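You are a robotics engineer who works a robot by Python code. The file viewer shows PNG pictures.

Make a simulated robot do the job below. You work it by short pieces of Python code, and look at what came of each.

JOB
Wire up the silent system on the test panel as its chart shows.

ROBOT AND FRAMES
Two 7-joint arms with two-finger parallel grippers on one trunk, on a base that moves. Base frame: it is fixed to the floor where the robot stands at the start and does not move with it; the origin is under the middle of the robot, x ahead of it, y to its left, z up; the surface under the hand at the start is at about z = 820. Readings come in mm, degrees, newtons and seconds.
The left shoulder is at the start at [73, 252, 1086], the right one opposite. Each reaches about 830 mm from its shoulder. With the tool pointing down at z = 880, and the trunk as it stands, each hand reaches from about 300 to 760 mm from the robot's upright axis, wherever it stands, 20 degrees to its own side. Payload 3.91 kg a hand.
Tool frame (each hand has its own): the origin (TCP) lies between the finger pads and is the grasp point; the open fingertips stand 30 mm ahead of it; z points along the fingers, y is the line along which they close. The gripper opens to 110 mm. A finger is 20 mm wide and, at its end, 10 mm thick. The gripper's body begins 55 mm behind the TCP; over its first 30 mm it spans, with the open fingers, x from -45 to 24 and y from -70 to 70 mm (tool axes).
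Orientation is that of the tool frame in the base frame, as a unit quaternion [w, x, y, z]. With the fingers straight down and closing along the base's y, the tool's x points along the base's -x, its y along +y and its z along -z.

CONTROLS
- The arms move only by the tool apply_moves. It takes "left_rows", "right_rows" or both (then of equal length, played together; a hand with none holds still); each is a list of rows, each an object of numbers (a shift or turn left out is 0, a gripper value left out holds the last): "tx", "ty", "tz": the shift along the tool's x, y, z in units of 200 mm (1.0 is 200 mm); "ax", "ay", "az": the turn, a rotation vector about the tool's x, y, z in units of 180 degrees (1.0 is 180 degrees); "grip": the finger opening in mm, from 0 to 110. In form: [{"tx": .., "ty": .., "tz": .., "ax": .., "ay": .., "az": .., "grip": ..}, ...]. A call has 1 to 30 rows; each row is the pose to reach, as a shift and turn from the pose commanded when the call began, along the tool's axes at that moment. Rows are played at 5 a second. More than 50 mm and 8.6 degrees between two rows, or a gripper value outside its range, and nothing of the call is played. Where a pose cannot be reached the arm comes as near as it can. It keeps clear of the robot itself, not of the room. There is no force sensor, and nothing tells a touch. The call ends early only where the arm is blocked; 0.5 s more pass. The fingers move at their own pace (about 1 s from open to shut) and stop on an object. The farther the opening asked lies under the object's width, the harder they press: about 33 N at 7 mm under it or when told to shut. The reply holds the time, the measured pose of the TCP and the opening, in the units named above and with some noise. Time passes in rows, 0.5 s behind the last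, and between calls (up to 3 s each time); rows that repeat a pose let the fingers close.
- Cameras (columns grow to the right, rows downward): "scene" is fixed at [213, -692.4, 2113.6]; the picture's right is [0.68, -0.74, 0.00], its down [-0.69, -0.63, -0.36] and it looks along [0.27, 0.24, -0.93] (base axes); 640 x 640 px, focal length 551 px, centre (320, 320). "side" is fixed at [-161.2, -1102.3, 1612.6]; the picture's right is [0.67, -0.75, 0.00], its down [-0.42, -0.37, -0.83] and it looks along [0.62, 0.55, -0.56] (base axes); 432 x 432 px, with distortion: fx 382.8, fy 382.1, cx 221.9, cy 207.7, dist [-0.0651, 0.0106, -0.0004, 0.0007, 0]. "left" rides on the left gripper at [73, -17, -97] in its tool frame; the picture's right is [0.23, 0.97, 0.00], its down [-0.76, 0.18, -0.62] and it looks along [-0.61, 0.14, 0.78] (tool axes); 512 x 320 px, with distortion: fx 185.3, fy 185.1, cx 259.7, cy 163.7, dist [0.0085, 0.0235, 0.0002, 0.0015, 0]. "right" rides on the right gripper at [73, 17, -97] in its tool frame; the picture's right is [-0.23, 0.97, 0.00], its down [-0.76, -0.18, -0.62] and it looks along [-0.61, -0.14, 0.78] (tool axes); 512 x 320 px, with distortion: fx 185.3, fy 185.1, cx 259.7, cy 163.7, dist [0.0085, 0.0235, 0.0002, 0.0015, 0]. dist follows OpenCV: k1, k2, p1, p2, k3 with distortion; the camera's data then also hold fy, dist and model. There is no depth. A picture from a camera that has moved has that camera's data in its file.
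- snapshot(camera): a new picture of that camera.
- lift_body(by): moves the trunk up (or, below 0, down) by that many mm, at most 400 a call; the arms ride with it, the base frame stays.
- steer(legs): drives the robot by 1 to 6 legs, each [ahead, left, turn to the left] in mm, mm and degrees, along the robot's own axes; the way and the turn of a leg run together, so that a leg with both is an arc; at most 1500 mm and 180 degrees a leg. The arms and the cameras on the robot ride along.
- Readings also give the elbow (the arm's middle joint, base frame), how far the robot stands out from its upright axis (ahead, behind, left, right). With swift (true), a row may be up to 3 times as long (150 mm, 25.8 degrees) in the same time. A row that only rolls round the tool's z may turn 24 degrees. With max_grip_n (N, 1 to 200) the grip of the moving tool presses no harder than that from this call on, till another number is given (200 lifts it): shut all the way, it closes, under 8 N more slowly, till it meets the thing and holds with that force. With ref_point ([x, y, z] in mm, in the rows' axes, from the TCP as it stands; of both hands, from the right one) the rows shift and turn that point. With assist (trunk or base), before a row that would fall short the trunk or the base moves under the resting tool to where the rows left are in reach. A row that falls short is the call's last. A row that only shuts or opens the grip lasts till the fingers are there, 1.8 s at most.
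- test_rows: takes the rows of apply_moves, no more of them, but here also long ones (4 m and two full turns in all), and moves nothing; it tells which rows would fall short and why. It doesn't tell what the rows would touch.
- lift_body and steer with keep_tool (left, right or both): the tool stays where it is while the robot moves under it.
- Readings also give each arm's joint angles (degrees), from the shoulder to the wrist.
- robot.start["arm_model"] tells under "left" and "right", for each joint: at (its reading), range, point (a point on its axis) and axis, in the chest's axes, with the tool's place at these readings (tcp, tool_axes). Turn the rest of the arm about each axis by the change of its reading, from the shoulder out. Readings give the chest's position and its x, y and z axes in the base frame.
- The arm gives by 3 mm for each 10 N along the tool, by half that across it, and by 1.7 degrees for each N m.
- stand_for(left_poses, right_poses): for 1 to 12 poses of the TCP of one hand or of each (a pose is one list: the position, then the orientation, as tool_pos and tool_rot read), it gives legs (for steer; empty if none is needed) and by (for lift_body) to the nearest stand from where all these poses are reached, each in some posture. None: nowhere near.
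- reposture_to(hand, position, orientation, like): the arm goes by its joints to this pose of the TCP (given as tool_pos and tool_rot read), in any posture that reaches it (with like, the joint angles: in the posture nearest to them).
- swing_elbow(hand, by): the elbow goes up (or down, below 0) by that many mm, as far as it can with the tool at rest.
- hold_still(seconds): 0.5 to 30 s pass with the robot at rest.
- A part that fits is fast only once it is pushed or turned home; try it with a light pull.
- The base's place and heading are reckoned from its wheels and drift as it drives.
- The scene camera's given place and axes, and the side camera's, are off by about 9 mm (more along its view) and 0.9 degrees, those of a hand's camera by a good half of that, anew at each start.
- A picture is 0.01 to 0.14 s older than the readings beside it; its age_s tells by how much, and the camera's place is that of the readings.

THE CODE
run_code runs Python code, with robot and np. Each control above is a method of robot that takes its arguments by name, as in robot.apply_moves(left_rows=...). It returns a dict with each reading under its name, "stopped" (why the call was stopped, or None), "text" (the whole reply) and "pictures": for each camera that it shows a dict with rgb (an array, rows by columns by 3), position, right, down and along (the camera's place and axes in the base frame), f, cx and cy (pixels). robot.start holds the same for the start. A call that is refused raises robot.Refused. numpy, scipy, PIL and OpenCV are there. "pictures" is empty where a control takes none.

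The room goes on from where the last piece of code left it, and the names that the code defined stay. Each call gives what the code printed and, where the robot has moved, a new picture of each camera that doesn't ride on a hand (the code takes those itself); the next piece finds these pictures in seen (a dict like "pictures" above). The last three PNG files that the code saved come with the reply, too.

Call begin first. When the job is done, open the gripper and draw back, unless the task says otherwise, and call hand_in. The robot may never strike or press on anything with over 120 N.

Request:
begin()

```text
The code runs in /workdir/runs/start0.
time_s: 0.0
left_tool_pos: [431.1, -25.1, 1090.4]
left_tool_rot: [0.0, 0.001, 1.0, 0.0]
left_grip_width: 110.0
left_joint angles: [130.5, 5.3, -67.3, 90.7, 100.9, -113.1, 89.7]
left_elbow: [398.1, 254.0, 1152.6]
right_tool_pos: [362.8, -363.4, 1204.6]
right_tool_rot: [0.0, 0.0, 1.0, 0.0]
right_grip_width: 110.0
right_joint angles: [27.1, 125.8, 36.6, 105.4, -45.4, 105.1, -145.1]
right_elbow: [112.4, -509.7, 1292.0]
trunk travel left (down, up): [-350.0, 164.0]
robot x, y, heading: [0.1, 0.3, 0.3]
stands out: [487.0, 306.0, 321.0, 592.0]
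chest position: [56.6, -0.3, 1097.1]
chest axes: [[0.8595, 0.0, -0.5112], [0.0, 1.0, 0.0], [0.5112, 0.0, 0.8595]]
at 0 s; pictures: scene, side
```

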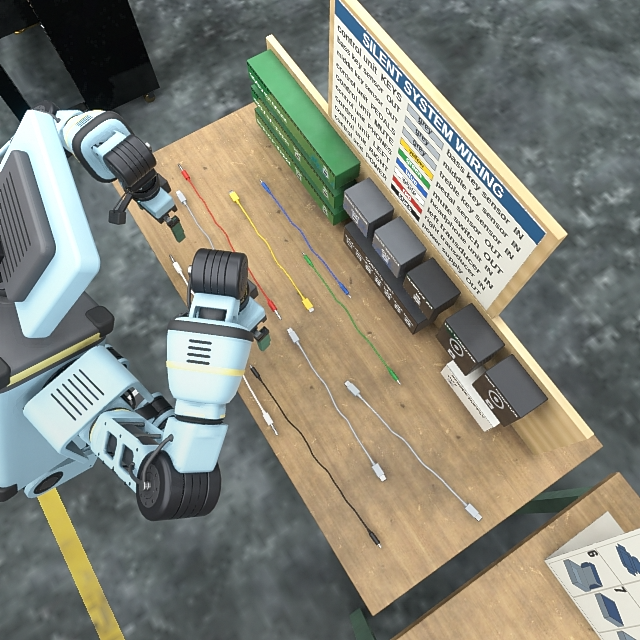

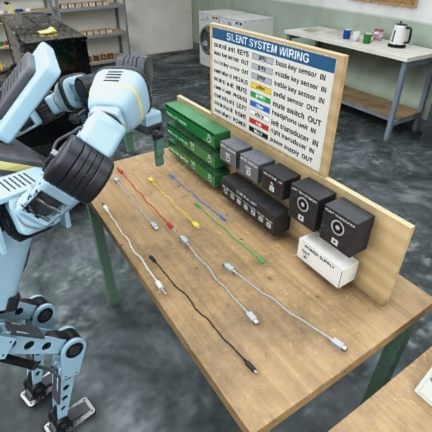

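```python
from PIL import Image
import json
print(robot.start.keys())
print(robot.start['text'])
print(robot.start['arm_model'])
for c in ['left','right']:
    r=robot.snapshot(camera=c)
    print(r.keys())
    p=r['pictures'][c]
    print({k:v for k,v in p.items() if k!='rgb'})
    Image.fromarray(p['rgb']).resize((1024,640),Image.LANCZOS).save(f'{c}.png')
p=robot.start['pictures']['scene']
print({k:v for k,v in p.items() if k!='rgb'})
Image.fromarray(p['rgb']).resize((1600,1600),Image.LANCZOS).save('scene.png')
print([m for m in dir(robot) if not m.startswith('_')])
```

```text
dict_keys(['stopped', 'text', 'time_s', 'left_tool_pos', 'left_tool_rot', 'left_grip_width', 'left_joint angles', 'left_elbow', 'right_tool_pos', 'right_tool_rot', 'right_grip_width', 'right_joint angles', 'right_elbow', 'trunk travel left (down, up)', 'robot x, y, heading', 'stands out', 'chest position', 'chest axes', 'pictures', 'arm_model'])
time_s: 0.0
left_tool_pos: [431.1, -25.1, 1090.4]
left_tool_rot: [0.0, 0.001, 1.0, 0.0]
left_grip_width: 110.0
left_joint angles: [130.5, 5.3, -67.3, 90.7, 100.9, -113.1, 89.7]
left_elbow: [398.1, 254.0, 1152.6]
right_tool_pos: [362.8, -363.4, 1204.6]
right_tool_rot: [0.0, 0.0, 1.0, 0.0]
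right_grip_width: 110.0
right_joint angles: [27.1, 125.8, 36.6, 105.4, -45.4, 105.1, -145.1]
right_elbow: [112.4, -509.7, 1292.0]
trunk travel left (down, up): [-350.0, 164.0]
robot x, y, heading: [0.1, 0.3, 0.3]
stands out: [487.0, 306.0, 321.0, 592.0]
chest position: [56.6, -0.3, 1097.1]
chest axes: [[0.8595, 0.0, -0.5112], [0.0, 1.0, 0.0], [0.5112, 0.0, 0.8595]]
{'left': {'at': [130.54, 5.27, -67.32, 90.71, 100.94, -113.09, 89.69], 'range': [[-66.0, 170.0], [-23.0, 147.0], [-147.0, 147.0], [2.0, 144.0], [-164.0, 164.0], [-115.0, 115.0], [-172.0, 172.0]], 'point': [[20.0, 182.0, 0.0], [20.0, 252.0, 0.0], [95.6, 261.2, 64.6], [266.2, 255.0, 225.9], [269.7, 167.0, 278.8], [228.8, -25.2, 349.9], [256.9, -25.2, 302.6]], 'axis': [[0.0, -1.0, 0.0], [-0.65, 0.0, 0.7599], [-0.7567, -0.0919, -0.6473], [0.6267, -0.3839, -0.6781], [0.1955, 0.9199, -0.3401], [-0.8596, -0.0062, -0.511], [-0.511, 0.0, 0.8596]], 'slides': [False, False, False, False, False, False, False], 'tcp': [325.9, -25.2, 186.5], 'tool_axes': [[-0.8596, -0.0008, -0.511], [-0.0007, 1.0, -0.0005], [0.511, 0.0, -0.8596]]}, 'right': {'at': [27.11, 125.83, 36.62, 105.42, -45.42, 105.14, -145.13], 'range': [[-66.0, 170.0], [-23.0, 147.0], [-147.0, 147.0], [2.0, 144.0], [-164.0, 164.0], [-115.0, 115.0], [-172.0, 172.0]], 'point': [[20.0, -182.0, 0.0], [20.0, -252.0, 0.0], [-6.6, -332.9, 52.0], [-54.0, -511.3, 197.3], [-3.9, -477.7, 280.6], [110.4, -362.4, 412.0], [138.5, -362.4, 364.7]], 'axis': [[0.0, -1.0, 0.0], [-0.8902, 0.0, -0.4557], [-0.2668, -0.8107, 0.5211], [-0.8275, 0.4699, 0.3074], [0.5472, 0.5522, 0.629], [-0.4911, 0.8204, -0.2929], [0.5113, -0.0007, -0.8594]], 'slides': [False, False, False, False, False, False, False], 'tcp': [207.5, -362.5, 248.7], 'tool_axes': [[-0.8594, -0.0001, -0.5113], [0.0002, 1.0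, -0.0007], [0.5113, -0.0007, -0.8594]]}}
dict_keys(['stopped', 'text', 'taken', 'pictures'])
{'position': array([ 358.6,  -42.4, 1188.1]), 'right': array([-0.2275,  0.9738,  0.0012]), 'down': array([0.7615, 0.1771, 0.6235]), 'along': array([ 0.6069,  0.1428, -0.7818]), 'f': 185.3, 'cx': 259.7, 'cy': 163.7, 'fy': 185.1, 'dist': array([0.0085, 0.0235, 0.0002, 0.0015, 0.    ]), 'model': 'radial', 'age_s': 0.035}
dict_keys(['stopped', 'text', 'taken', 'pictures'])
{'position': array([ 288.2, -346. , 1300.2]), 'right': array([ 0.2252,  0.9743, -0.0018]), 'down': array([ 0.7617, -0.1749,  0.6239]), 'along': array([ 0.6076, -0.142 , -0.7814]), 'f': 185.3, 'cx': 259.7, 'cy': 163.7, 'fy': 185.1, 'dist': array([0.0085, 0.0235, 0.0002, 0.0015, 0.    ]), 'model': 'radial', 'age_s': 0.05}
{'position': array([ 213. , -692.4, 2113.6]), 'right': array([ 0.677, -0.736,  0.   ]), 'down': array([-0.6862, -0.6312, -0.3614]), 'along': array([ 0.266 ,  0.2447, -0.9324]), 'f': 551.1, 'cx': 320.0, 'cy': 320.0, 'age_s': 0.026}
['Refused', 'start']
at 0 s; pictures: left.png, right.png, scene.png
```

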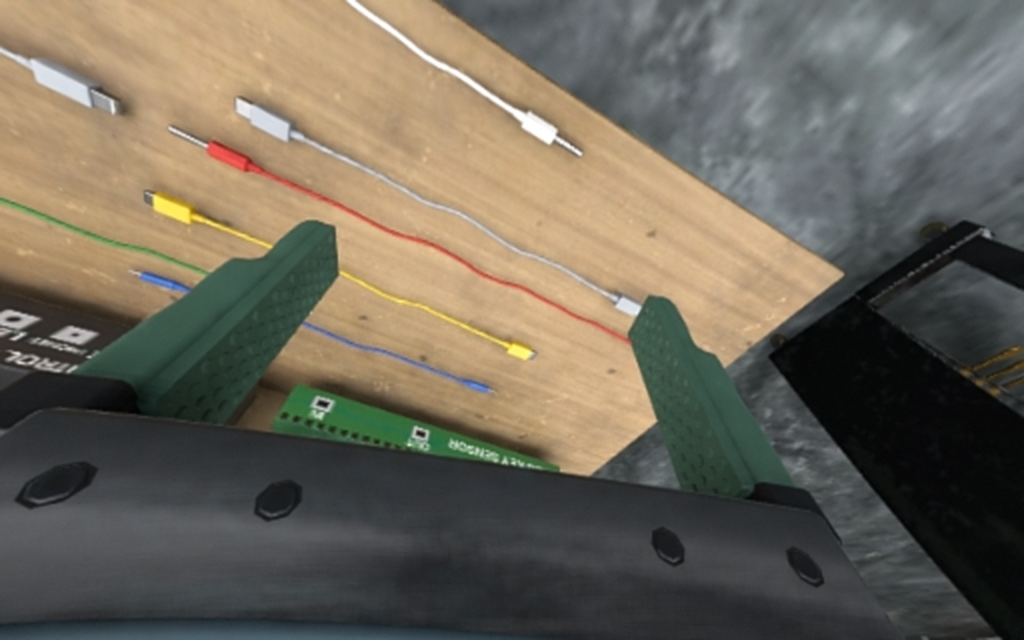

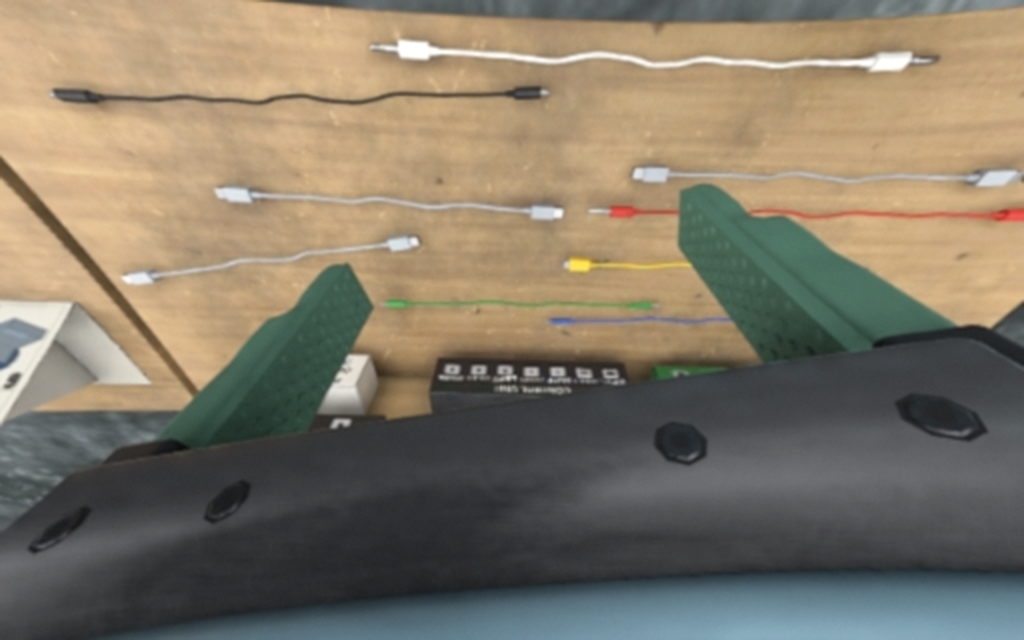

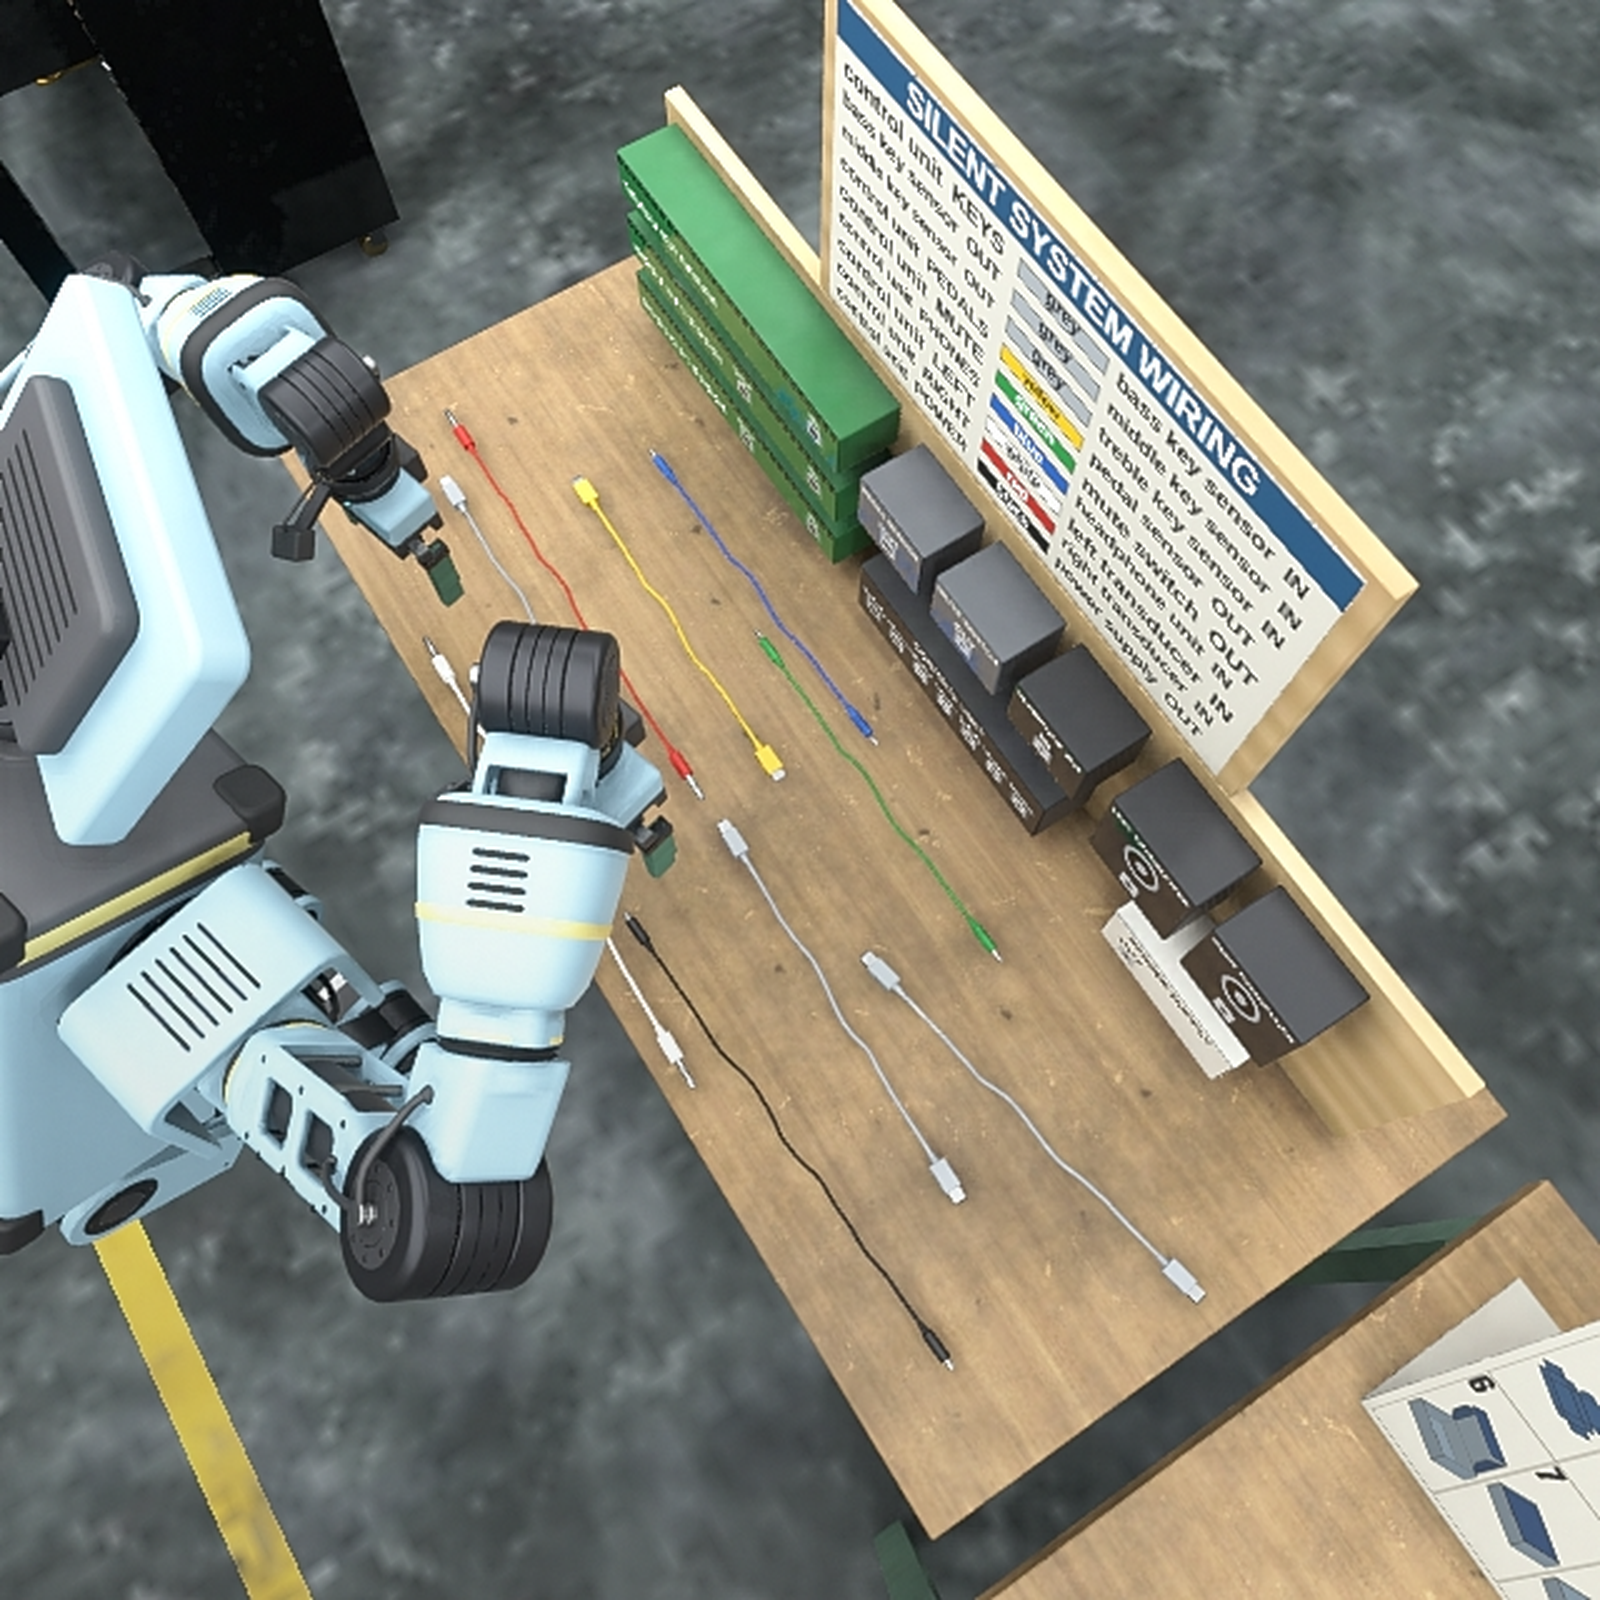

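```python
import time, cv2
from scipy.spatial.transform import Rotation as Rot
np.set_printoptions(precision=1,suppress=True,linewidth=160)
def ray(p,u,v):
    if 'dist' in p:
        K=np.array([[p['f'],0,p['cx']],[0,p.get('fy',p['f']),p['cy']],[0,0,1.]])
        x,y=cv2.undistortPointsIter(np.array([[[u,v]]],float),K,np.array(p['dist'],float),None,None,(3,50,1e-9))[0,0]
    else:
        x=(u-p['cx'])/p['f'];y=(v-p['cy'])/p['f']
    d=np.array(p['right'])*x+np.array(p['down'])*y+np.array(p['along'])
    return np.array(p['position'],float),d/np.linalg.norm(d)
def onz(p,u,v,z):
    o,d=ray(p,u,v); return o+d*(z-o[2])/d[2]
def proj(p,X):
    X=np.atleast_2d(np.array(X,float))-p['position']
    c=np.stack([X@p['right'],X@p['down'],X@p['along']],1)
    x=c[:,0]/c[:,2];y=c[:,1]/c[:,2]
    if 'dist' in p:
        k1,k2,p1,p2,k3=p['dist'];r2=x*x+y*y;s=1+k1*r2+k2*r2*r2+k3*r2**3
        x,y=x*s+2*p1*x*y+p2*(r2+2*x*x),y*s+p1*(r2+2*y*y)+2*p2*x*y
    return np.stack([p['f']*x+p['cx'],p.get('fy',p['f'])*y+p['cy']],1)
def tri(rays):
    A=np.zeros((3,3));b=np.zeros(3)
    for o,d in rays:
        M=np.eye(3)-np.outer(d,d);A+=M;b+=M@o
    X=np.linalg.solve(A,b)
    return X,[np.linalg.norm(np.cross(X-o,d)) for o,d in rays]
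S0=robot.start['pictures']['scene'];D0=robot.start['pictures']['side']
pts={'tblNR':(932,1538),'tblFR':(1506,1115),'tblL':(390,378),'tblFL':(630,258),'tblN':(600,990),
'red1':(462,436),'red2':(682,765),'g1a':(452,492),'yel1':(585,492),'yel2':(768,760),'blu1':(662,467),'blu2':(860,722),'gr1':(770,650),'gr2':(985,938),
'wh1':(440,667),'wh2':(670,1045),'bk1':(640,932),'bk2':(935,1343),'g2a':(735,840),'g2b':(945,1178),'g3a':(885,973),'g3b':(1180,1277),'board':(1483,1090)}
for k,(u,v) in pts.items(): print(k,onz(S0,u/2.5-.5,v/2.5-.5,822))
Image.fromarray(D0['rgb']).resize((1728,1728),Image.LANCZOS).save('side.png')
```

```text
tblNR [ 170.9 -879.1  822. ]
tblFR [  793.5 -1043.1   822. ]
tblL [645.  342.8 822. ]
tblFL [952.8 264.3 822. ]
tblN [ 309.2 -342.9  822. ]
red1 [647.2 223.5 822. ]
red2 [ 528.5 -237.5  822. ]
g1a [589.9 176.9 822. ]
yel1 [689.1  69.1 822. ]
yel2 [ 591.7 -298.1  822. ]
blu1 [769.6  29.6 822. ]
blu2 [ 686.7 -338.7  822. ]
gr1 [ 684.6 -214.   822. ]
gr2 [ 597.4 -580.5  822. ]
wh1 [436.6  26.2 822. ]
wh2 [ 316.8 -429.1  822. ]
bk1 [ 375.5 -330.4  822. ]
bk2 [ 287.4 -782.5  822. ]
g2a [ 506.4 -332.9  822. ]
g2b [ 399.6 -698.3  822. ]
g3a [ 505.8 -532.1  822. ]
g3b [ 475.9 -906.9  822. ]
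board [  798.7 -1015.    822. ]
at 0 s; pictures: side.png
```

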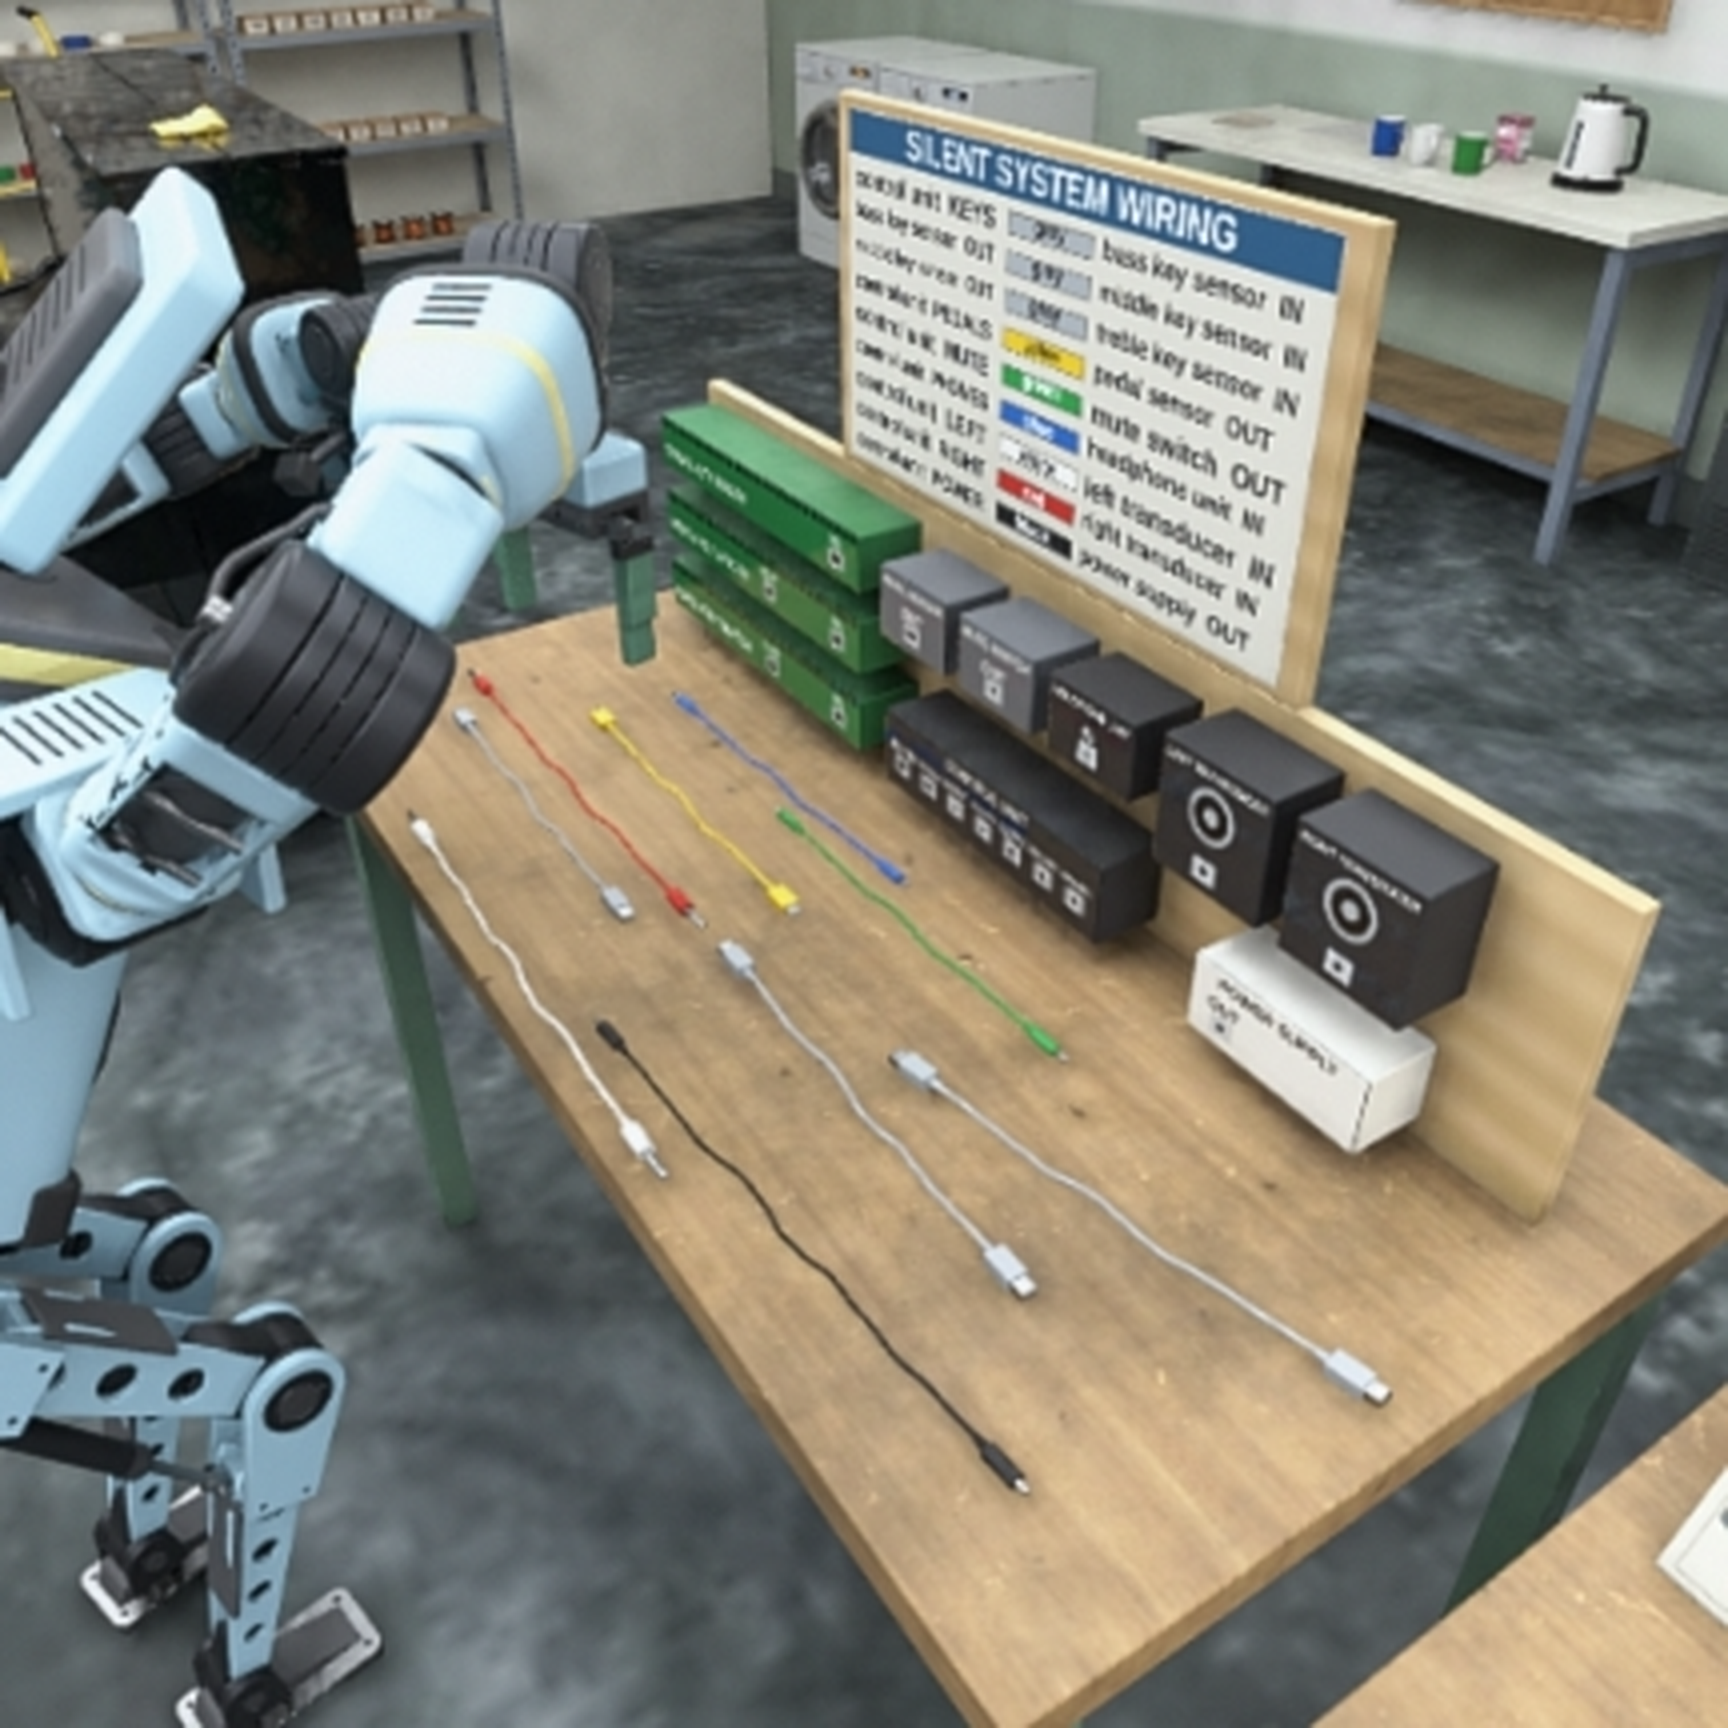

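```python
a=np.radians(-14.5)
RP=np.array([[np.cos(a),-np.sin(a),0],[np.sin(a),np.cos(a),0],[0,0,1]])
soc={'trebleIN':((813,431),(836,556)),'midIN':((813,482),(836,635)),'bassIN':((812,526),(838,712)),'midOUT':((744,388),(769,585)),'bassOUT':((746,436),(771,660)),
'pedal':((888,548),(911,636)),'mute':((963,637),(993,689)),'phone':((1043,748),(1087,756)),'ltr':((1128,885),(1203,872)),'rtr':((1222,1010),(1338,967)),'psu':((1124,957),(1220,1028)),'c1':((872,600),(902,765)),'c7':((1020,805),(1074,900)),
'boardTR':((1483,1088),(1655,908)),'chartTR':((1418,587),(1393,222)),'boardTL':((672,92),(712,385)),'red1':((462,436),(482,683)),'g3b':((1180,1277),(1350,1372)),'bk2':((935,1343),(1000,1462))}
for k,(s,d) in soc.items():
    X,e=tri([ray(S0,s[0]/2.5-.5,s[1]/2.5-.5),ray(D0,d[0]/4-.5,d[1]/4-.5)])
    print(k,X,RP.T@X,np.round(e,1))
for k,(u,v) in pts.items(): print(k,RP.T@onz(S0,u/2.5-.5,v/2.5-.5,822))
for i in range(5):
    r=robot.hold_still(seconds=0.5)
    print(r['time_s'],r['left_tool_pos'],r['left_tool_rot'],r['right_tool_pos'],r['right_tool_rot'],r['robot x, y, heading'])
print(r['text'])
print(type(r['left_tool_pos']),repr(r['left_tool_rot']))
```

```text
trebleIN [ 818.4 -154.7 1008.9] [ 831.1   55.2 1008.9] [2.9 2.9]
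midIN [ 817.8 -154.6  924.6] [830.5  55.1 924.6] [1.7 1.7]
bassIN [ 822.1 -150.6  833.6] [833.6  60.1 833.6] [2. 2.]
midOUT [853.8 -23.7 925.8] [832.5 190.8 925.8] [1.6 1.6]
bassOUT [858.  -17.4 833.1] [835.  198.  833.1] [1.2 1.2]
pedal [ 783.9 -281.8  979.1] [829.5 -76.6 979.1] [1.9 1.9]
mute [ 761.7 -394.8  974.6] [ 836.3 -191.5  974.6] [2. 2.]
phone [ 724.5 -520.5  974.8] [ 831.7 -322.5  974.8] [2.2 2.2]
ltr [ 686.1 -655.9  945.4] [ 828.5 -463.3  945.4] [3.1 3.1]
rtr [ 652.4 -785.5  944.2] [ 828.3 -597.1  944.2] [4.1 4.1]
psu [ 677.  -694.   818.6] [ 829.2 -502.3  818.6] [3.5 3.5]
c1 [ 803.9 -254.1  820.5] [841.9 -44.7 820.5] [2. 2.]
c7 [ 724.9 -520.2  830.6] [ 832.  -322.1  830.6] [1.5 1.5]
boardTR [ 695.1 -958.5 1057.4] [ 913.  -753.9 1057.4] [3.3 3.3]
chartTR [ 761.9 -684.2 1404.7] [ 909.  -471.6 1404.7] [3.1 3.1]
boardTL [1003.   214.  1053.6] [ 917.5  458.3 1053.6] [1. 1.]
red1 [658.2 244.3 791.8] [576.  401.3 791.8] [1.1 1.1]
g3b [ 485.9 -916.2  781.4] [ 699.8 -765.3  781.4] [2.9 2.9]
bk2 [ 291.  -786.7  775.8] [ 478.7 -688.8  775.8] [1.4 1.4]
tblNR [ 385.6 -808.3  822. ]
tblFR [1029.4 -811.2  822. ]
tblL [538.6 493.3 822. ]
tblFL [856.3 494.4 822. ]
tblN [ 385.2 -254.5  822. ]
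red1 [570.6 378.4 822. ]
red2 [571.2 -97.6 822. ]
g1a [526.8 319.  822. ]
yel1 [649.8 239.4 822. ]
yel2 [ 647.5 -140.4  822. ]
blu1 [737.7 221.4 822. ]
blu2 [ 749.6 -156.   822. ]
gr1 [716.4 -35.7 822. ]
gr2 [ 723.7 -412.4  822. ]
wh1 [416.2 134.7 822. ]
wh2 [ 414.2 -336.1  822. ]
bk1 [ 446.3 -225.9  822. ]
bk2 [ 474.2 -685.6  822. ]
g2a [ 573.7 -195.5  822. ]
g2b [ 561.7 -576.   822. ]
g3a [ 623.  -388.5  822. ]
g3b [ 687.8 -758.9  822. ]
board [1027.4 -782.7  822. ]
0.5 [431.1, -25.0, 1090.3] [0.0, 0.0, 1.0, 0.0] [362.7, -363.4, 1204.6] [0.0, 0.0, 1.0, -0.001] [0.1, 0.3, 0.3]
1.0 [431.1, -25.0, 1090.4] [0.0, 0.0, 1.0, 0.0] [362.8, -363.4, 1204.6] [0.0, 0.0, 1.0, 0.0] [0.1, 0.3, 0.3]
1.5 [431.1, -25.1, 1090.3] [0.0, 0.001, 1.0, 0.0] [362.8, -363.4, 1204.6] [0.0, 0.0, 1.0, 0.0] [0.1, 0.3, 0.3]
2.0 [431.1, -25.1, 1090.4] [0.0, 0.001, 1.0, 0.0] [362.8, -363.4, 1204.6] [0.0, 0.0, 1.0, 0.0] [0.1, 0.3, 0.3]
2.5 [431.1, -25.1, 1090.4] [0.0, 0.001, 1.0, 0.0] [362.8, -363.4, 1204.6] [0.0, 0.0, 1.0, 0.0] [0.1, 0.3, 0.3]
time_s: 2.5
left_tool_pos: [431.1, -25.1, 1090.4]
left_tool_rot: [0.0, 0.001, 1.0, 0.0]
left_grip_width: 110.0
left_joint angles: [130.5, 5.3, -67.3, 90.7, 100.9, -113.1, 89.7]
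left_elbow: [398.1, 254.0, 1152.6]
right_tool_pos: [362.8, -363.4, 1204.6]
right_tool_rot: [0.0, 0.0, 1.0, 0.0]
right_grip_width: 110.0
right_joint angles: [27.1, 125.8, 36.6, 105.4, -45.4, 105.1, -145.1]
right_elbow: [112.4, -509.7, 1292.0]
trunk travel left (down, up): [-350.0, 164.0]
robot x, y, heading: [0.1, 0.3, 0.3]
stands out: [487.0, 306.0, 321.0, 592.0]
chest position: [56.6, -0.3, 1097.1]
chest axes: [[0.8595, 0.0, -0.5112], [0.0, 1.0, 0.0], [0.5112, 0.0, 0.8595]]
<class 'list'> [0.0, 0.001, 1.0, 0.0]
at 3 s; pictures: scene, side
```

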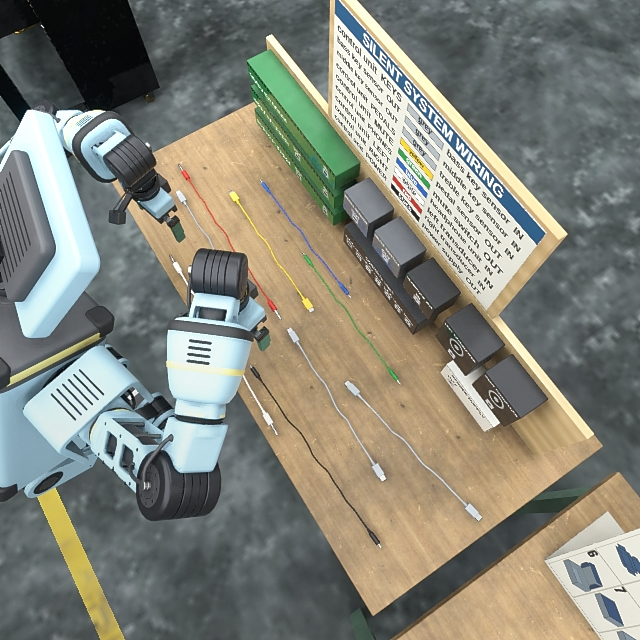

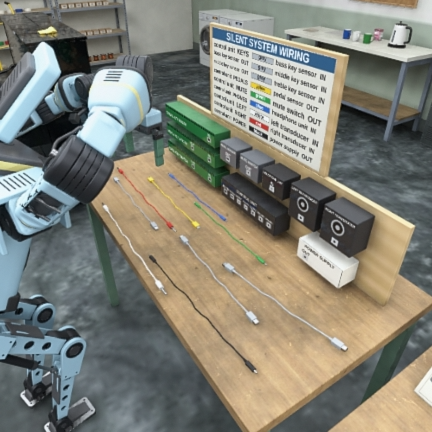

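```python
lib = r'''
import numpy as np, cv2, pickle, os
from PIL import Image, ImageDraw
from scipy.spatial.transform import Rotation as Rot, Slerp
from scipy.optimize import least_squares
AM=robot.start['arm_model']
def q2R(q): return Rot.from_quat([q[1],q[2],q[3],q[0]]).as_matrix()
def R2q(R):
    q=Rot.from_matrix(R).as_quat(); return [float(q[3]),float(q[0]),float(q[1]),float(q[2])]
def Rz(d): return Rot.from_euler('z',d,degrees=True).as_matrix()
def Ry(d): return Rot.from_euler('y',d,degrees=True).as_matrix()
def Rx(d): return Rot.from_euler('x',d,degrees=True).as_matrix()
RDOWN=np.diag([-1.,1,-1])
def rod(a,t):
    K=np.array([[0,-a[2],a[1]],[a[2],0,-a[0]],[-a[1],a[0],0]]);return np.eye(3)+np.sin(t)*K+(1-np.cos(t))*K@K
_M={h:dict(at=np.array(AM[h]['at']),pt=np.array(AM[h]['point']),ax=np.array(AM[h]['axis'])/np.linalg.norm(AM[h]['axis'],axis=1)[:,None],tcp=np.array(AM[h]['tcp']),R=Rot.from_matrix(np.array(AM[h]['tool_axes']).T).as_matrix(),rg=np.array(AM[h]['range'])) for h in AM}
def chest(s=None):
    s=s or ST
    return np.array(s['chest position']),Rot.from_matrix(np.array(s['chest axes']).T).as_matrix()
def fk(h,q,ch=None,full=False):
    m=_M[h];c,C=ch or chest()
    R=C.copy();t=c.copy();P=[];A=[]
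    for i in range(7):
        P.append(R@m['pt'][i]+t);A.append(R@m['ax'][i])
        Ri=rod(m['ax'][i],np.radians(q[i]-m['at'][i]))
        t=t+R@(m['pt'][i]-Ri@m['pt'][i]);R=R@Ri
    p=R@m['tcp']+t;Rt=R@m['R']
    return (p,Rt,np.array(P),np.array(A)) if full else (p,Rt)
def ik(h,p,R,q0,ch=None,it=60,cen=0.0):
    m=_M[h];q=np.array(q0,float);lo=m['rg'][:,0]+1;hi=m['rg'][:,1]-1;mid=(lo+hi)/2
    for k in range(it):
        pp,RR,P,A=fk(h,q,ch,True)
        e=np.r_[(p-pp)/200,Rot.from_matrix(R@RR.T).as_rotvec()]
        if np.abs(e).max()<1e-3 and (cen==0 or k>25):break
        J=np.vstack([np.cross(A,pp-P).T/200,A.T])
        w=np.ones(7)
        for _ in range(2):
            Jw=J*w;Ji=w[:,None]*(Jw.T@np.linalg.inv(Jw@Jw.T+1e-3*np.eye(6)))
            dq=Ji@e
            if cen and k<it-10:
                u=(q-mid)/((hi-lo)/2);dq+=(np.eye(7)-Ji@J)@(-cen*u**5)
            bad=((q<=lo)&(dq<0))|((q>=hi)&(dq>0))
            if not bad.any():break
            w[bad]=0
        dq*=min(1,0.4/max(np.abs(dq).max(),1e-9))
        q=np.clip(q+np.degrees(dq),lo,hi)
    pp,RR=fk(h,q,ch)
    return q,np.linalg.norm(p-pp)+200*np.linalg.norm(Rot.from_matrix(R@RR.T).as_rotvec())
def margin(h,q):
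    g=_M[h]['rg'];return float(np.min(np.minimum(q-g[:,0],g[:,1]-q)))
def upd(r):
    global ST
    if 'left_tool_pos' in r: ST={k:v for k,v in r.items() if k!='pictures'}
    return r
def pose(h,s=None):
    s=s or ST
    return np.array(s[h+'_tool_pos'],float),q2R(s[h+'_tool_rot'])
def joints(h): return np.array(ST[h+'_joint angles'])
def sync(h=None):
    for k in ([h] if h else ['left','right']): CMD[k]=pose(k)
def ang(R1,R2): return np.degrees(np.linalg.norm(Rot.from_matrix(R1.T@R2).as_rotvec()))
def mkrow(base,p,R,grip=None):
    p0,R0=base;t=R0.T@(p-p0)/200;a=Rot.from_matrix(R0.T@R).as_rotvec()/np.pi
    d=dict(tx=float(t[0]),ty=float(t[1]),tz=float(t[2]),ax=float(a[0]),ay=float(a[1]),az=float(a[2]))
    if grip is not None:d['grip']=float(grip)
    return d
def interp(a,b,step=30,astep=6,n=None,ref=None):
    ref=np.zeros(3) if ref is None else np.array(ref,float)
    pa=a[0]+a[1]@ref;pb=b[0]+b[1]@ref
    n=n or max(1,int(np.ceil(max(np.linalg.norm(b[0]-a[0])/step,np.linalg.norm(pb-pa)/step,ang(a[1],b[1])/astep)-1e-6)))
    rv=Rot.from_matrix(a[1].T@b[1]).as_rotvec();out=[]
    for i in range(1,n+1):
        R=a[1]@Rot.from_rotvec(rv*i/n).as_matrix();out.append((pa+(pb-pa)*i/n-R@ref,R))
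    return out
def play(paths,grip=None,**kw):
    n=max(len(v) for v in paths.values())
    paths={h:v+[v[-1]]*(n-len(v)) for h,v in paths.items()}
    for i in range(0,n,30):
        args={h+'_rows':[mkrow(CMD[h],p,R,grip.get(h) if isinstance(grip,dict) else grip) for p,R in v[i:i+30]] for h,v in paths.items()}
        r=upd(robot.apply_moves(**args,**kw))
        for h,v in paths.items(): CMD[h]=v[i:i+30][-1]
        bad=r['stopped'] is not None
        for h in paths:
            p,R=pose(h)
            if np.linalg.norm(p-CMD[h][0])>12 or ang(R,CMD[h][1])>4: bad=True
        if bad:
            print('!! STOP',r['stopped'],[ (h,np.round(pose(h)[0]-CMD[h][0],1),round(ang(pose(h)[1],CMD[h][1]),1)) for h in paths]);print(r['text'][-400:])
            for h in paths: sync(h)
            raise RuntimeError('move stopped')
    return r
def route(h,wps,step=30,astep=6,ref=None):
    a=CMD[h];out=[]
    for w in wps:
        w=(np.array(w[0],float),w[1] if w[1] is not None else a[1]);out+=interp(a,w,step,astep,ref=ref);a=w
    return out
def go(h,p,R=None,grip=None,step=30,astep=6,ref=None,hold=0,**kw):
    pa=route(h,[(p,R)],step,astep,ref)
    return play({h:pa+[pa[-1]]*hold},grip,**kw)
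def gopath(h,wps,grip=None,step=30,astep=6,ref=None,**kw):
    return play({h:route(h,wps,step,astep,ref)},grip,**kw)
def setgrip(h,g,n=1,**kw):
    r=play({h:[CMD[h]]*n},g,**kw);return r[h+'_grip_width']
def test(h,wps):
    r=robot.test_rows(**{h+'_rows':[mkrow(CMD[h],np.array(p,float),R) for p,R in wps]})
    return r
def repost(h,p,R,like=None):
    kw={} if like is None else dict(like=[float(x) for x in like])
    r=upd(robot.reposture_to(hand=h,position=[float(x) for x in p],orientation=R2q(R),**kw));CMD[h]=(np.array(p,float),R)
    if r['stopped'] or np.linalg.norm(pose(h)[0]-p)>3: print('repost',r['stopped'],pose(h)[0]-p);sync(h)
    return r
def rest(s=0.5): return upd(robot.hold_still(seconds=s))
def info():
    for h in ['left','right']:
        p,R=pose(h);print(h,p,'err',p-CMD[h][0],round(ang(R,CMD[h][1]),2),'g',ST[h+'_grip_width'],'q',joints(h),'elb',ST[h+'_elbow'])
    print('base',ST['robot x, y, heading'],'out',ST['stands out'],'chest',ST['chest position'],'trunk',ST['trunk travel left (down, up)'],'t',ST['time_s'])
'''
open('lib1.py','w').write(lib);exec(lib)
upd(r);CMD={};sync()
for h in ['left','right']: print(fk(h,joints(h))[0],pose(h)[0])
info()
print(test('left',[(CMD['left'][0]+[0,200,100],CMD['left'][1])]))
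```

```text
[ 432.3  -25.3 1090.7] [ 431.1  -25.1 1090.4]
[ 362.2 -362.8 1204.7] [ 362.8 -363.4 1204.6]
left [ 431.1  -25.1 1090.4] err [0. 0. 0.] 0.0 g 110.0 q [ 130.5    5.3  -67.3   90.7  100.9 -113.1   89.7] elb [398.1, 254.0, 1152.6]
right [ 362.8 -363.4 1204.6] err [0. 0. 0.] 0.0 g 110.0 q [  27.1  125.8   36.6  105.4  -45.4  105.1 -145.1] elb [112.4, -509.7, 1292.0]
base [0.1, 0.3, 0.3] out [487.0, 306.0, 321.0, 592.0] chest [56.6, -0.3, 1097.1] trunk [-350.0, 164.0] t 2.5
{'stopped': None, 'text': 'every row is in reach', 'every row is in reach': '', 'pictures': {}}
at 3 s; pictures: scene, side
```

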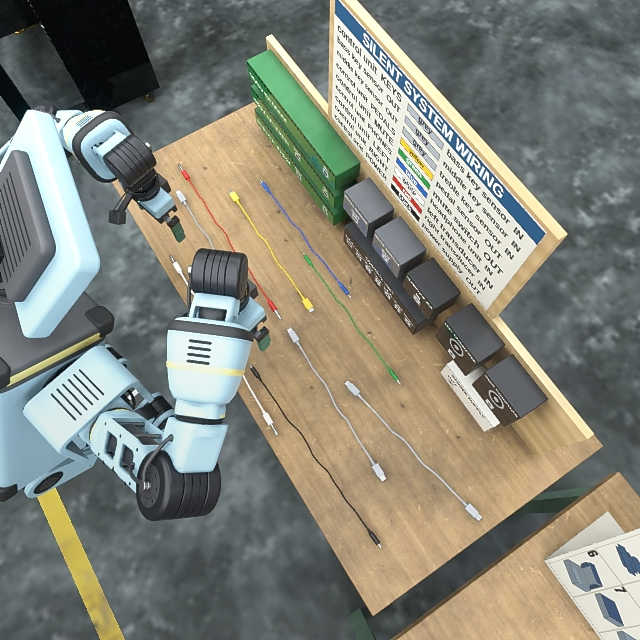

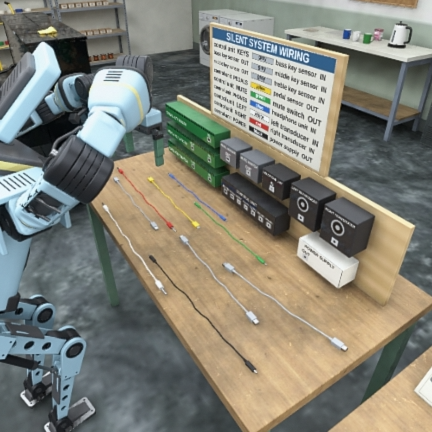

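```python
def RT(psi,th,roll=0): return Rz(psi)@Rx(roll)@Ry(-th)@RDOWN
rng=np.random.default_rng(0)
def iks(h,p,R,n=20,ch=None):
    out=[]
    g=_M[h]['rg']
    for i in range(n):
        q,e=ik(h,np.array(p,float),R,rng.uniform(g[:,0],g[:,1]),ch,it=70,cen=0.3)
        if e<1 and not any(np.abs(q-o).max()<15 for o in out): out.append(q)
    return sorted(out,key=lambda q:-margin(h,q))
t=time.time()
for h,p in [('right',(650,-250,880)),('right',(650,-100,880)),('right',(650,0,1030)),('right',(750,-250,880)),('left',(650,250,880)),('left',(420,250,1050)),('right',(420,-280,1050))]:
    print(h,p)
    for q in iks(h,p,RT(0,35),12): print('   ',q,round(margin(h,q)),fk(h,q,full=True)[2][3])
print(time.time()-t)
```

```text
right (650, -250, 880)
    [ 127.3   44.4 -107.9   96.8 -119.1   57.1 -115.4] 39 [ 330.9 -464.7 1107.2]
    [ 110.5   45.7  -84.5   96.8 -126.    67.9 -123.2] 38 [ 324.2 -469.5 1044.8]
    [-41.5 139.7  55.6  96.8  65.6 -48.3  70.2] 7 [ 335.9 -448.7 1153. ]
    [ 151.1   29.8 -146.    96.9   72.   -33.5   79. ] 1 [ 342.6 -403.2 1215.8]
right (650, -100, 880)
    [ 124.6   24.  -104.2   90.3 -121.4   65.8 -103. ] 43 [ 389.5 -360.9 1101. ]
    [115.9  25.1 -91.9  90.3  52.5 -72.9  71.7] 42 [ 386.6 -366.3 1059.2]
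    [ 96.5  21.4 -64.6  90.3  36.7 -86.7  57.6] 28 [ 370.7 -348.3  967.6]
    [ 82.7  11.6 -42.8  90.3  19.9 -95.1  42.1] 20 [ 347.4 -299.2  900.9]
    [ 71.8  -6.6 -19.3  90.4  -4.2 -98.3  19.3] 16 [ 311.6 -204.3  857.2]
    [ 151.     5.6 -146.    90.3   81.   -33.9   92. ] 1 [ 373.8 -268.2 1233.1]
right (650, 0, 1030)
    [128.9   8.5 -84.5  76.5  63.9 -85.1  67.8] 30 [ 403.5 -272.1 1137.4]
    [ 104.5   -3.1  -45.4   76.5   25.7 -105.9   47.1] 9 [ 397.6 -213.1 1014.3]
right (750, -250, 880)
    [114.6  31.4 -88.1  66.   63.3 -58.8  41.6] 54 [ 371.9 -399.9 1055.7]
    [105.7  30.  -71.   66.   53.4 -65.9  36.7] 49 [ 368.5 -393.9 1018.1]
    [ 126.2   29.7 -110.5   66.  -103.5   48.5 -133.7] 36 [ 376.3 -392.9 1105.1]
    [ 141.    19.2 -145.    66.1  -76.    30.1 -133.8] 2 [ 382.4 -345.6 1174.7]
    [ 141.   -19.7  145.    66.  -104.3  -30.   -45.5] 2 [ 381.7 -156.4 1174.4]
    [ 85.9 -11.6  19.   66.  163.   82.4 167.8] 1 [ 359.1 -195.1  922.6]
left (650, 250, 880)
    [105.4  45.2 -77.4  96.9  51.7 -71.   54.3] 44 [ 321.8  467.1 1025.8]
    [ 120.5   45.6  -98.3   96.9 -121.8   61.7 -118.6] 42 [ 327.9  468.6 1081.4]
    [ 70.9  16.6 -17.   96.8  17.5 -96.7  18.3] 18 [303.1 338.4 859.9]
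    [ -39.   141.    51.8   96.9 -113.2   45.9 -108.5] 6 [ 336.8  442.7 1164.1]
    [ 72.2 -20.8  21.   96.9 158.2  95.2 157.8] 2 [303.5 144.  869.4]
left (420, 250, 1050)
    [126.9  63.7 -67.5 142.2  79.5 -97.4  75.3] 2 [ 243.6  537.9 1116.9]
    [  1.3 120.   52.2 142.2  85.7 -70.8  78.7] 2 [ 181.5  528.  1240.8]
    [  13.   126.3   38.4  142.2  -92.2   61.3 -100.7] 2 [ 160.8  508.8 1281.8]
right (420, -280, 1050)
    [ 132.9   71.1  -74.3  141.9  -99.1   92.  -110.4] 2 [ 204.3 -557.7 1123.4]
    [  17.5  120.3   33.1  141.9  -92.4   62.9 -107.4] 2 [ 139.9 -531.4 1258.2]
    [-30.8 108.3  87.9 141.9  82.3 -86.5  70.5] 2 [ 191.  -558.9 1149.3]
    [ 19.7 122.1  30.2 141.9  88.1 -60.6  72.7] 2 [ 135.5 -526.2 1268.1]
    [121.6  69.5 -61.8 141.9  79.8 -96.3  68.9] 2 [ 214.6 -554.9 1103.3]
    [ 32.  146.    9.6 141.9  95.8 -33.6  71.5] 1 [  97.1 -434.2 1366.2]
7.472463607788086
at 3 s; pictures: none, as the robot has not moved
```

```python
pl=np.array([520,230,1080.]);pr=np.array([520,-330,1100.])
for h,p in [('left',pl),('right',pr)]:
    q,e=ik(h,p,RT(0,35),[120,55,-85,120,60,-75,60],cen=0.1);print(h,q,e)
print(test('left',[(pl,RT(0,35))])['text'])
go('left',pl,RT(0,35))
info()
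try:
    r=repost('right',pr,RT(0,35),like=q)
    print(r['stopped'])
except robot.Refused as ex: print('refused',ex)
info()
```

```text
left [133.7  52.8 -77.1 120.8  76.3 -92.5  66.1] 0.012121576793877542
right [131.8  66.  -71.4 117.3  80.  -91.3  49.6] 0.012006813320666257
every row is in reach
left [ 518.9  232.1 1079.8] err [-1.1  2.1 -0.2] 0.14 g 110.0 q [137.4  53.3 -81.2 120.7  77.6 -90.4  66.5] elb [285.1, 500.1, 1154.1]
right [ 362.7 -363.4 1204.6] err [-0.1  0.   0. ] 0.0 g 110.0 q [  27.2  125.9   36.7  105.3  -45.4  105.2 -145.1] elb [112.4, -509.7, 1292.0]
base [0.1, 0.3, 0.3] out [545.0, 306.0, 569.0, 592.0] chest [56.7, -0.3, 1096.6] trunk [-350.0, 164.0] t 5.0
None
left [ 519.6  230.8 1080.3] err [-0.4  0.8  0.3] 0.14 g 110.0 q [136.8  53.3 -81.3 120.8  77.2 -90.3  66.7] elb [282.6, 500.8, 1156.6]
right [ 519.5 -330.8 1101. ] err [-0.5 -0.8  1. ] 0.12 g 110.0 q [127.   65.2 -66.1 117.1  78.6 -93.2  49. ] elb [234.8, -541.3, 1121.6]
base [0.1, 0.3, 0.3] out [546.0, 305.0, 569.0, 617.0] chest [55.3, 0.4, 1100.4] trunk [-350.0, 164.0] t 10.7
at 11 s; pictures: scene, side
```

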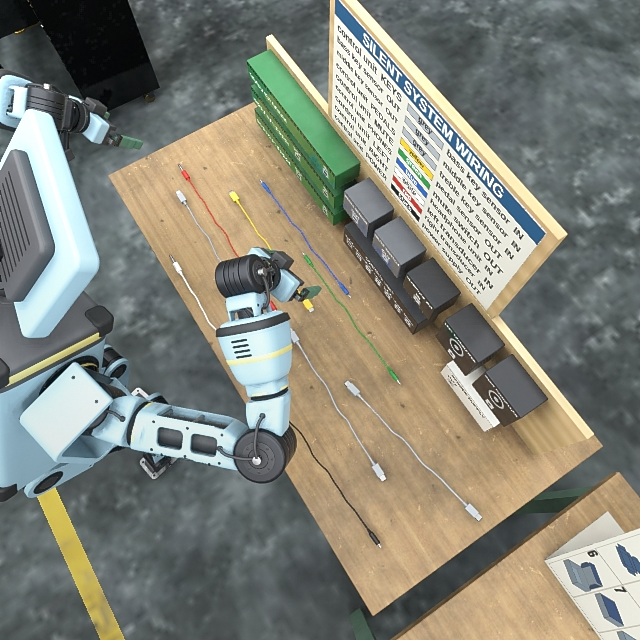

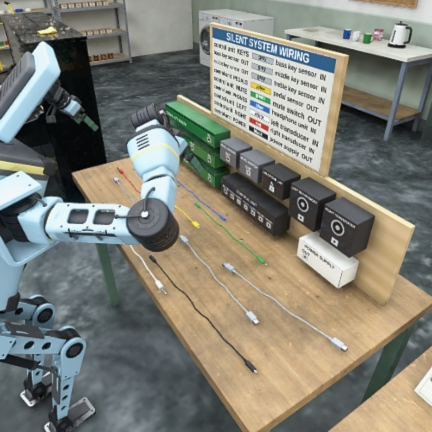

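```python
r=upd(robot.steer(legs=[[0,0,-14.8],[50,-150,0]]));print(r['stopped']);sync();info()
SH=[]
def snap(h,tag=None):
    r=robot.snapshot(camera=h);p=r['pictures'][h]
    d=dict(p);d['h']=h;d['tag']=tag
    if h in('left','right'): d['tool']=pose(h);d['base']=list(ST['robot x, y, heading']);d['grip']=ST[h+'_grip_width']
    d['i']=len(SH);SH.append(d);return d
def show(d,name,s=2,box=None,flip=False):
    im=Image.fromarray(d['rgb'])
    if box: im=im.crop(box)
    im=im.resize((int(im.width*s),int(im.height*s)),Image.BICUBIC)
    if flip: im=im.rotate(180)
    im.save(name);return im
rest()
show(snap('left'),'l.png',2.5,flip=True);show(snap('right'),'r.png',2.5,flip=True)
print(r['text'])
```

```text
None
left [ 569.6  -61.8 1078.7] err [0. 0. 0.] 0.0 g 110.0 q [136.5  53.4 -81.5 120.9  77.1 -90.1  66.8] elb [414.5, 256.2, 1158.8]
right [ 427.7 -604.2 1100.6] err [0. 0. 0.] 0.0 g 110.0 q [126.7  65.4 -66.3 117.3  78.5 -92.8  49.1] elb [98.6, -739.7, 1119.9]
base [9.6, -153.6, -14.8] out [545.0, 306.0, 570.0, 616.0] chest [62.7, -166.3, 1100.1] trunk [-354.0, 160.0] t 13.7
time_s: 13.7
left_tool_pos: [569.6, -61.8, 1078.7]
left_tool_rot: [0.296, 0.12, 0.947, -0.038]
left_grip_width: 110.0
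left_joint angles: [136.5, 53.4, -81.5, 120.9, 77.1, -90.1, 66.8]
left_elbow: [414.5, 256.2, 1158.8]
right_tool_pos: [427.7, -604.2, 1100.6]
right_tool_rot: [0.298, 0.122, 0.946, -0.039]
right_grip_width: 110.0
right_joint angles: [126.7, 65.4, -66.3, 117.3, 78.5, -92.8, 49.1]
right_elbow: [98.6, -739.7, 1119.9]
trunk travel left (down, up): [-354.0, 160.0]
robot x, y, heading: [9.6, -153.6, -14.8]
stands out: [545.0, 306.0, 570.0, 616.0]
chest position: [62.7, -166.3, 1100.1]
chest axes: [[0.834, -0.2195, -0.5063], [0.254, 0.9672, -0.0008], [0.4899, -0.1279, 0.8624]]
at 14 s; pictures: scene, side, l.png, r.png
```

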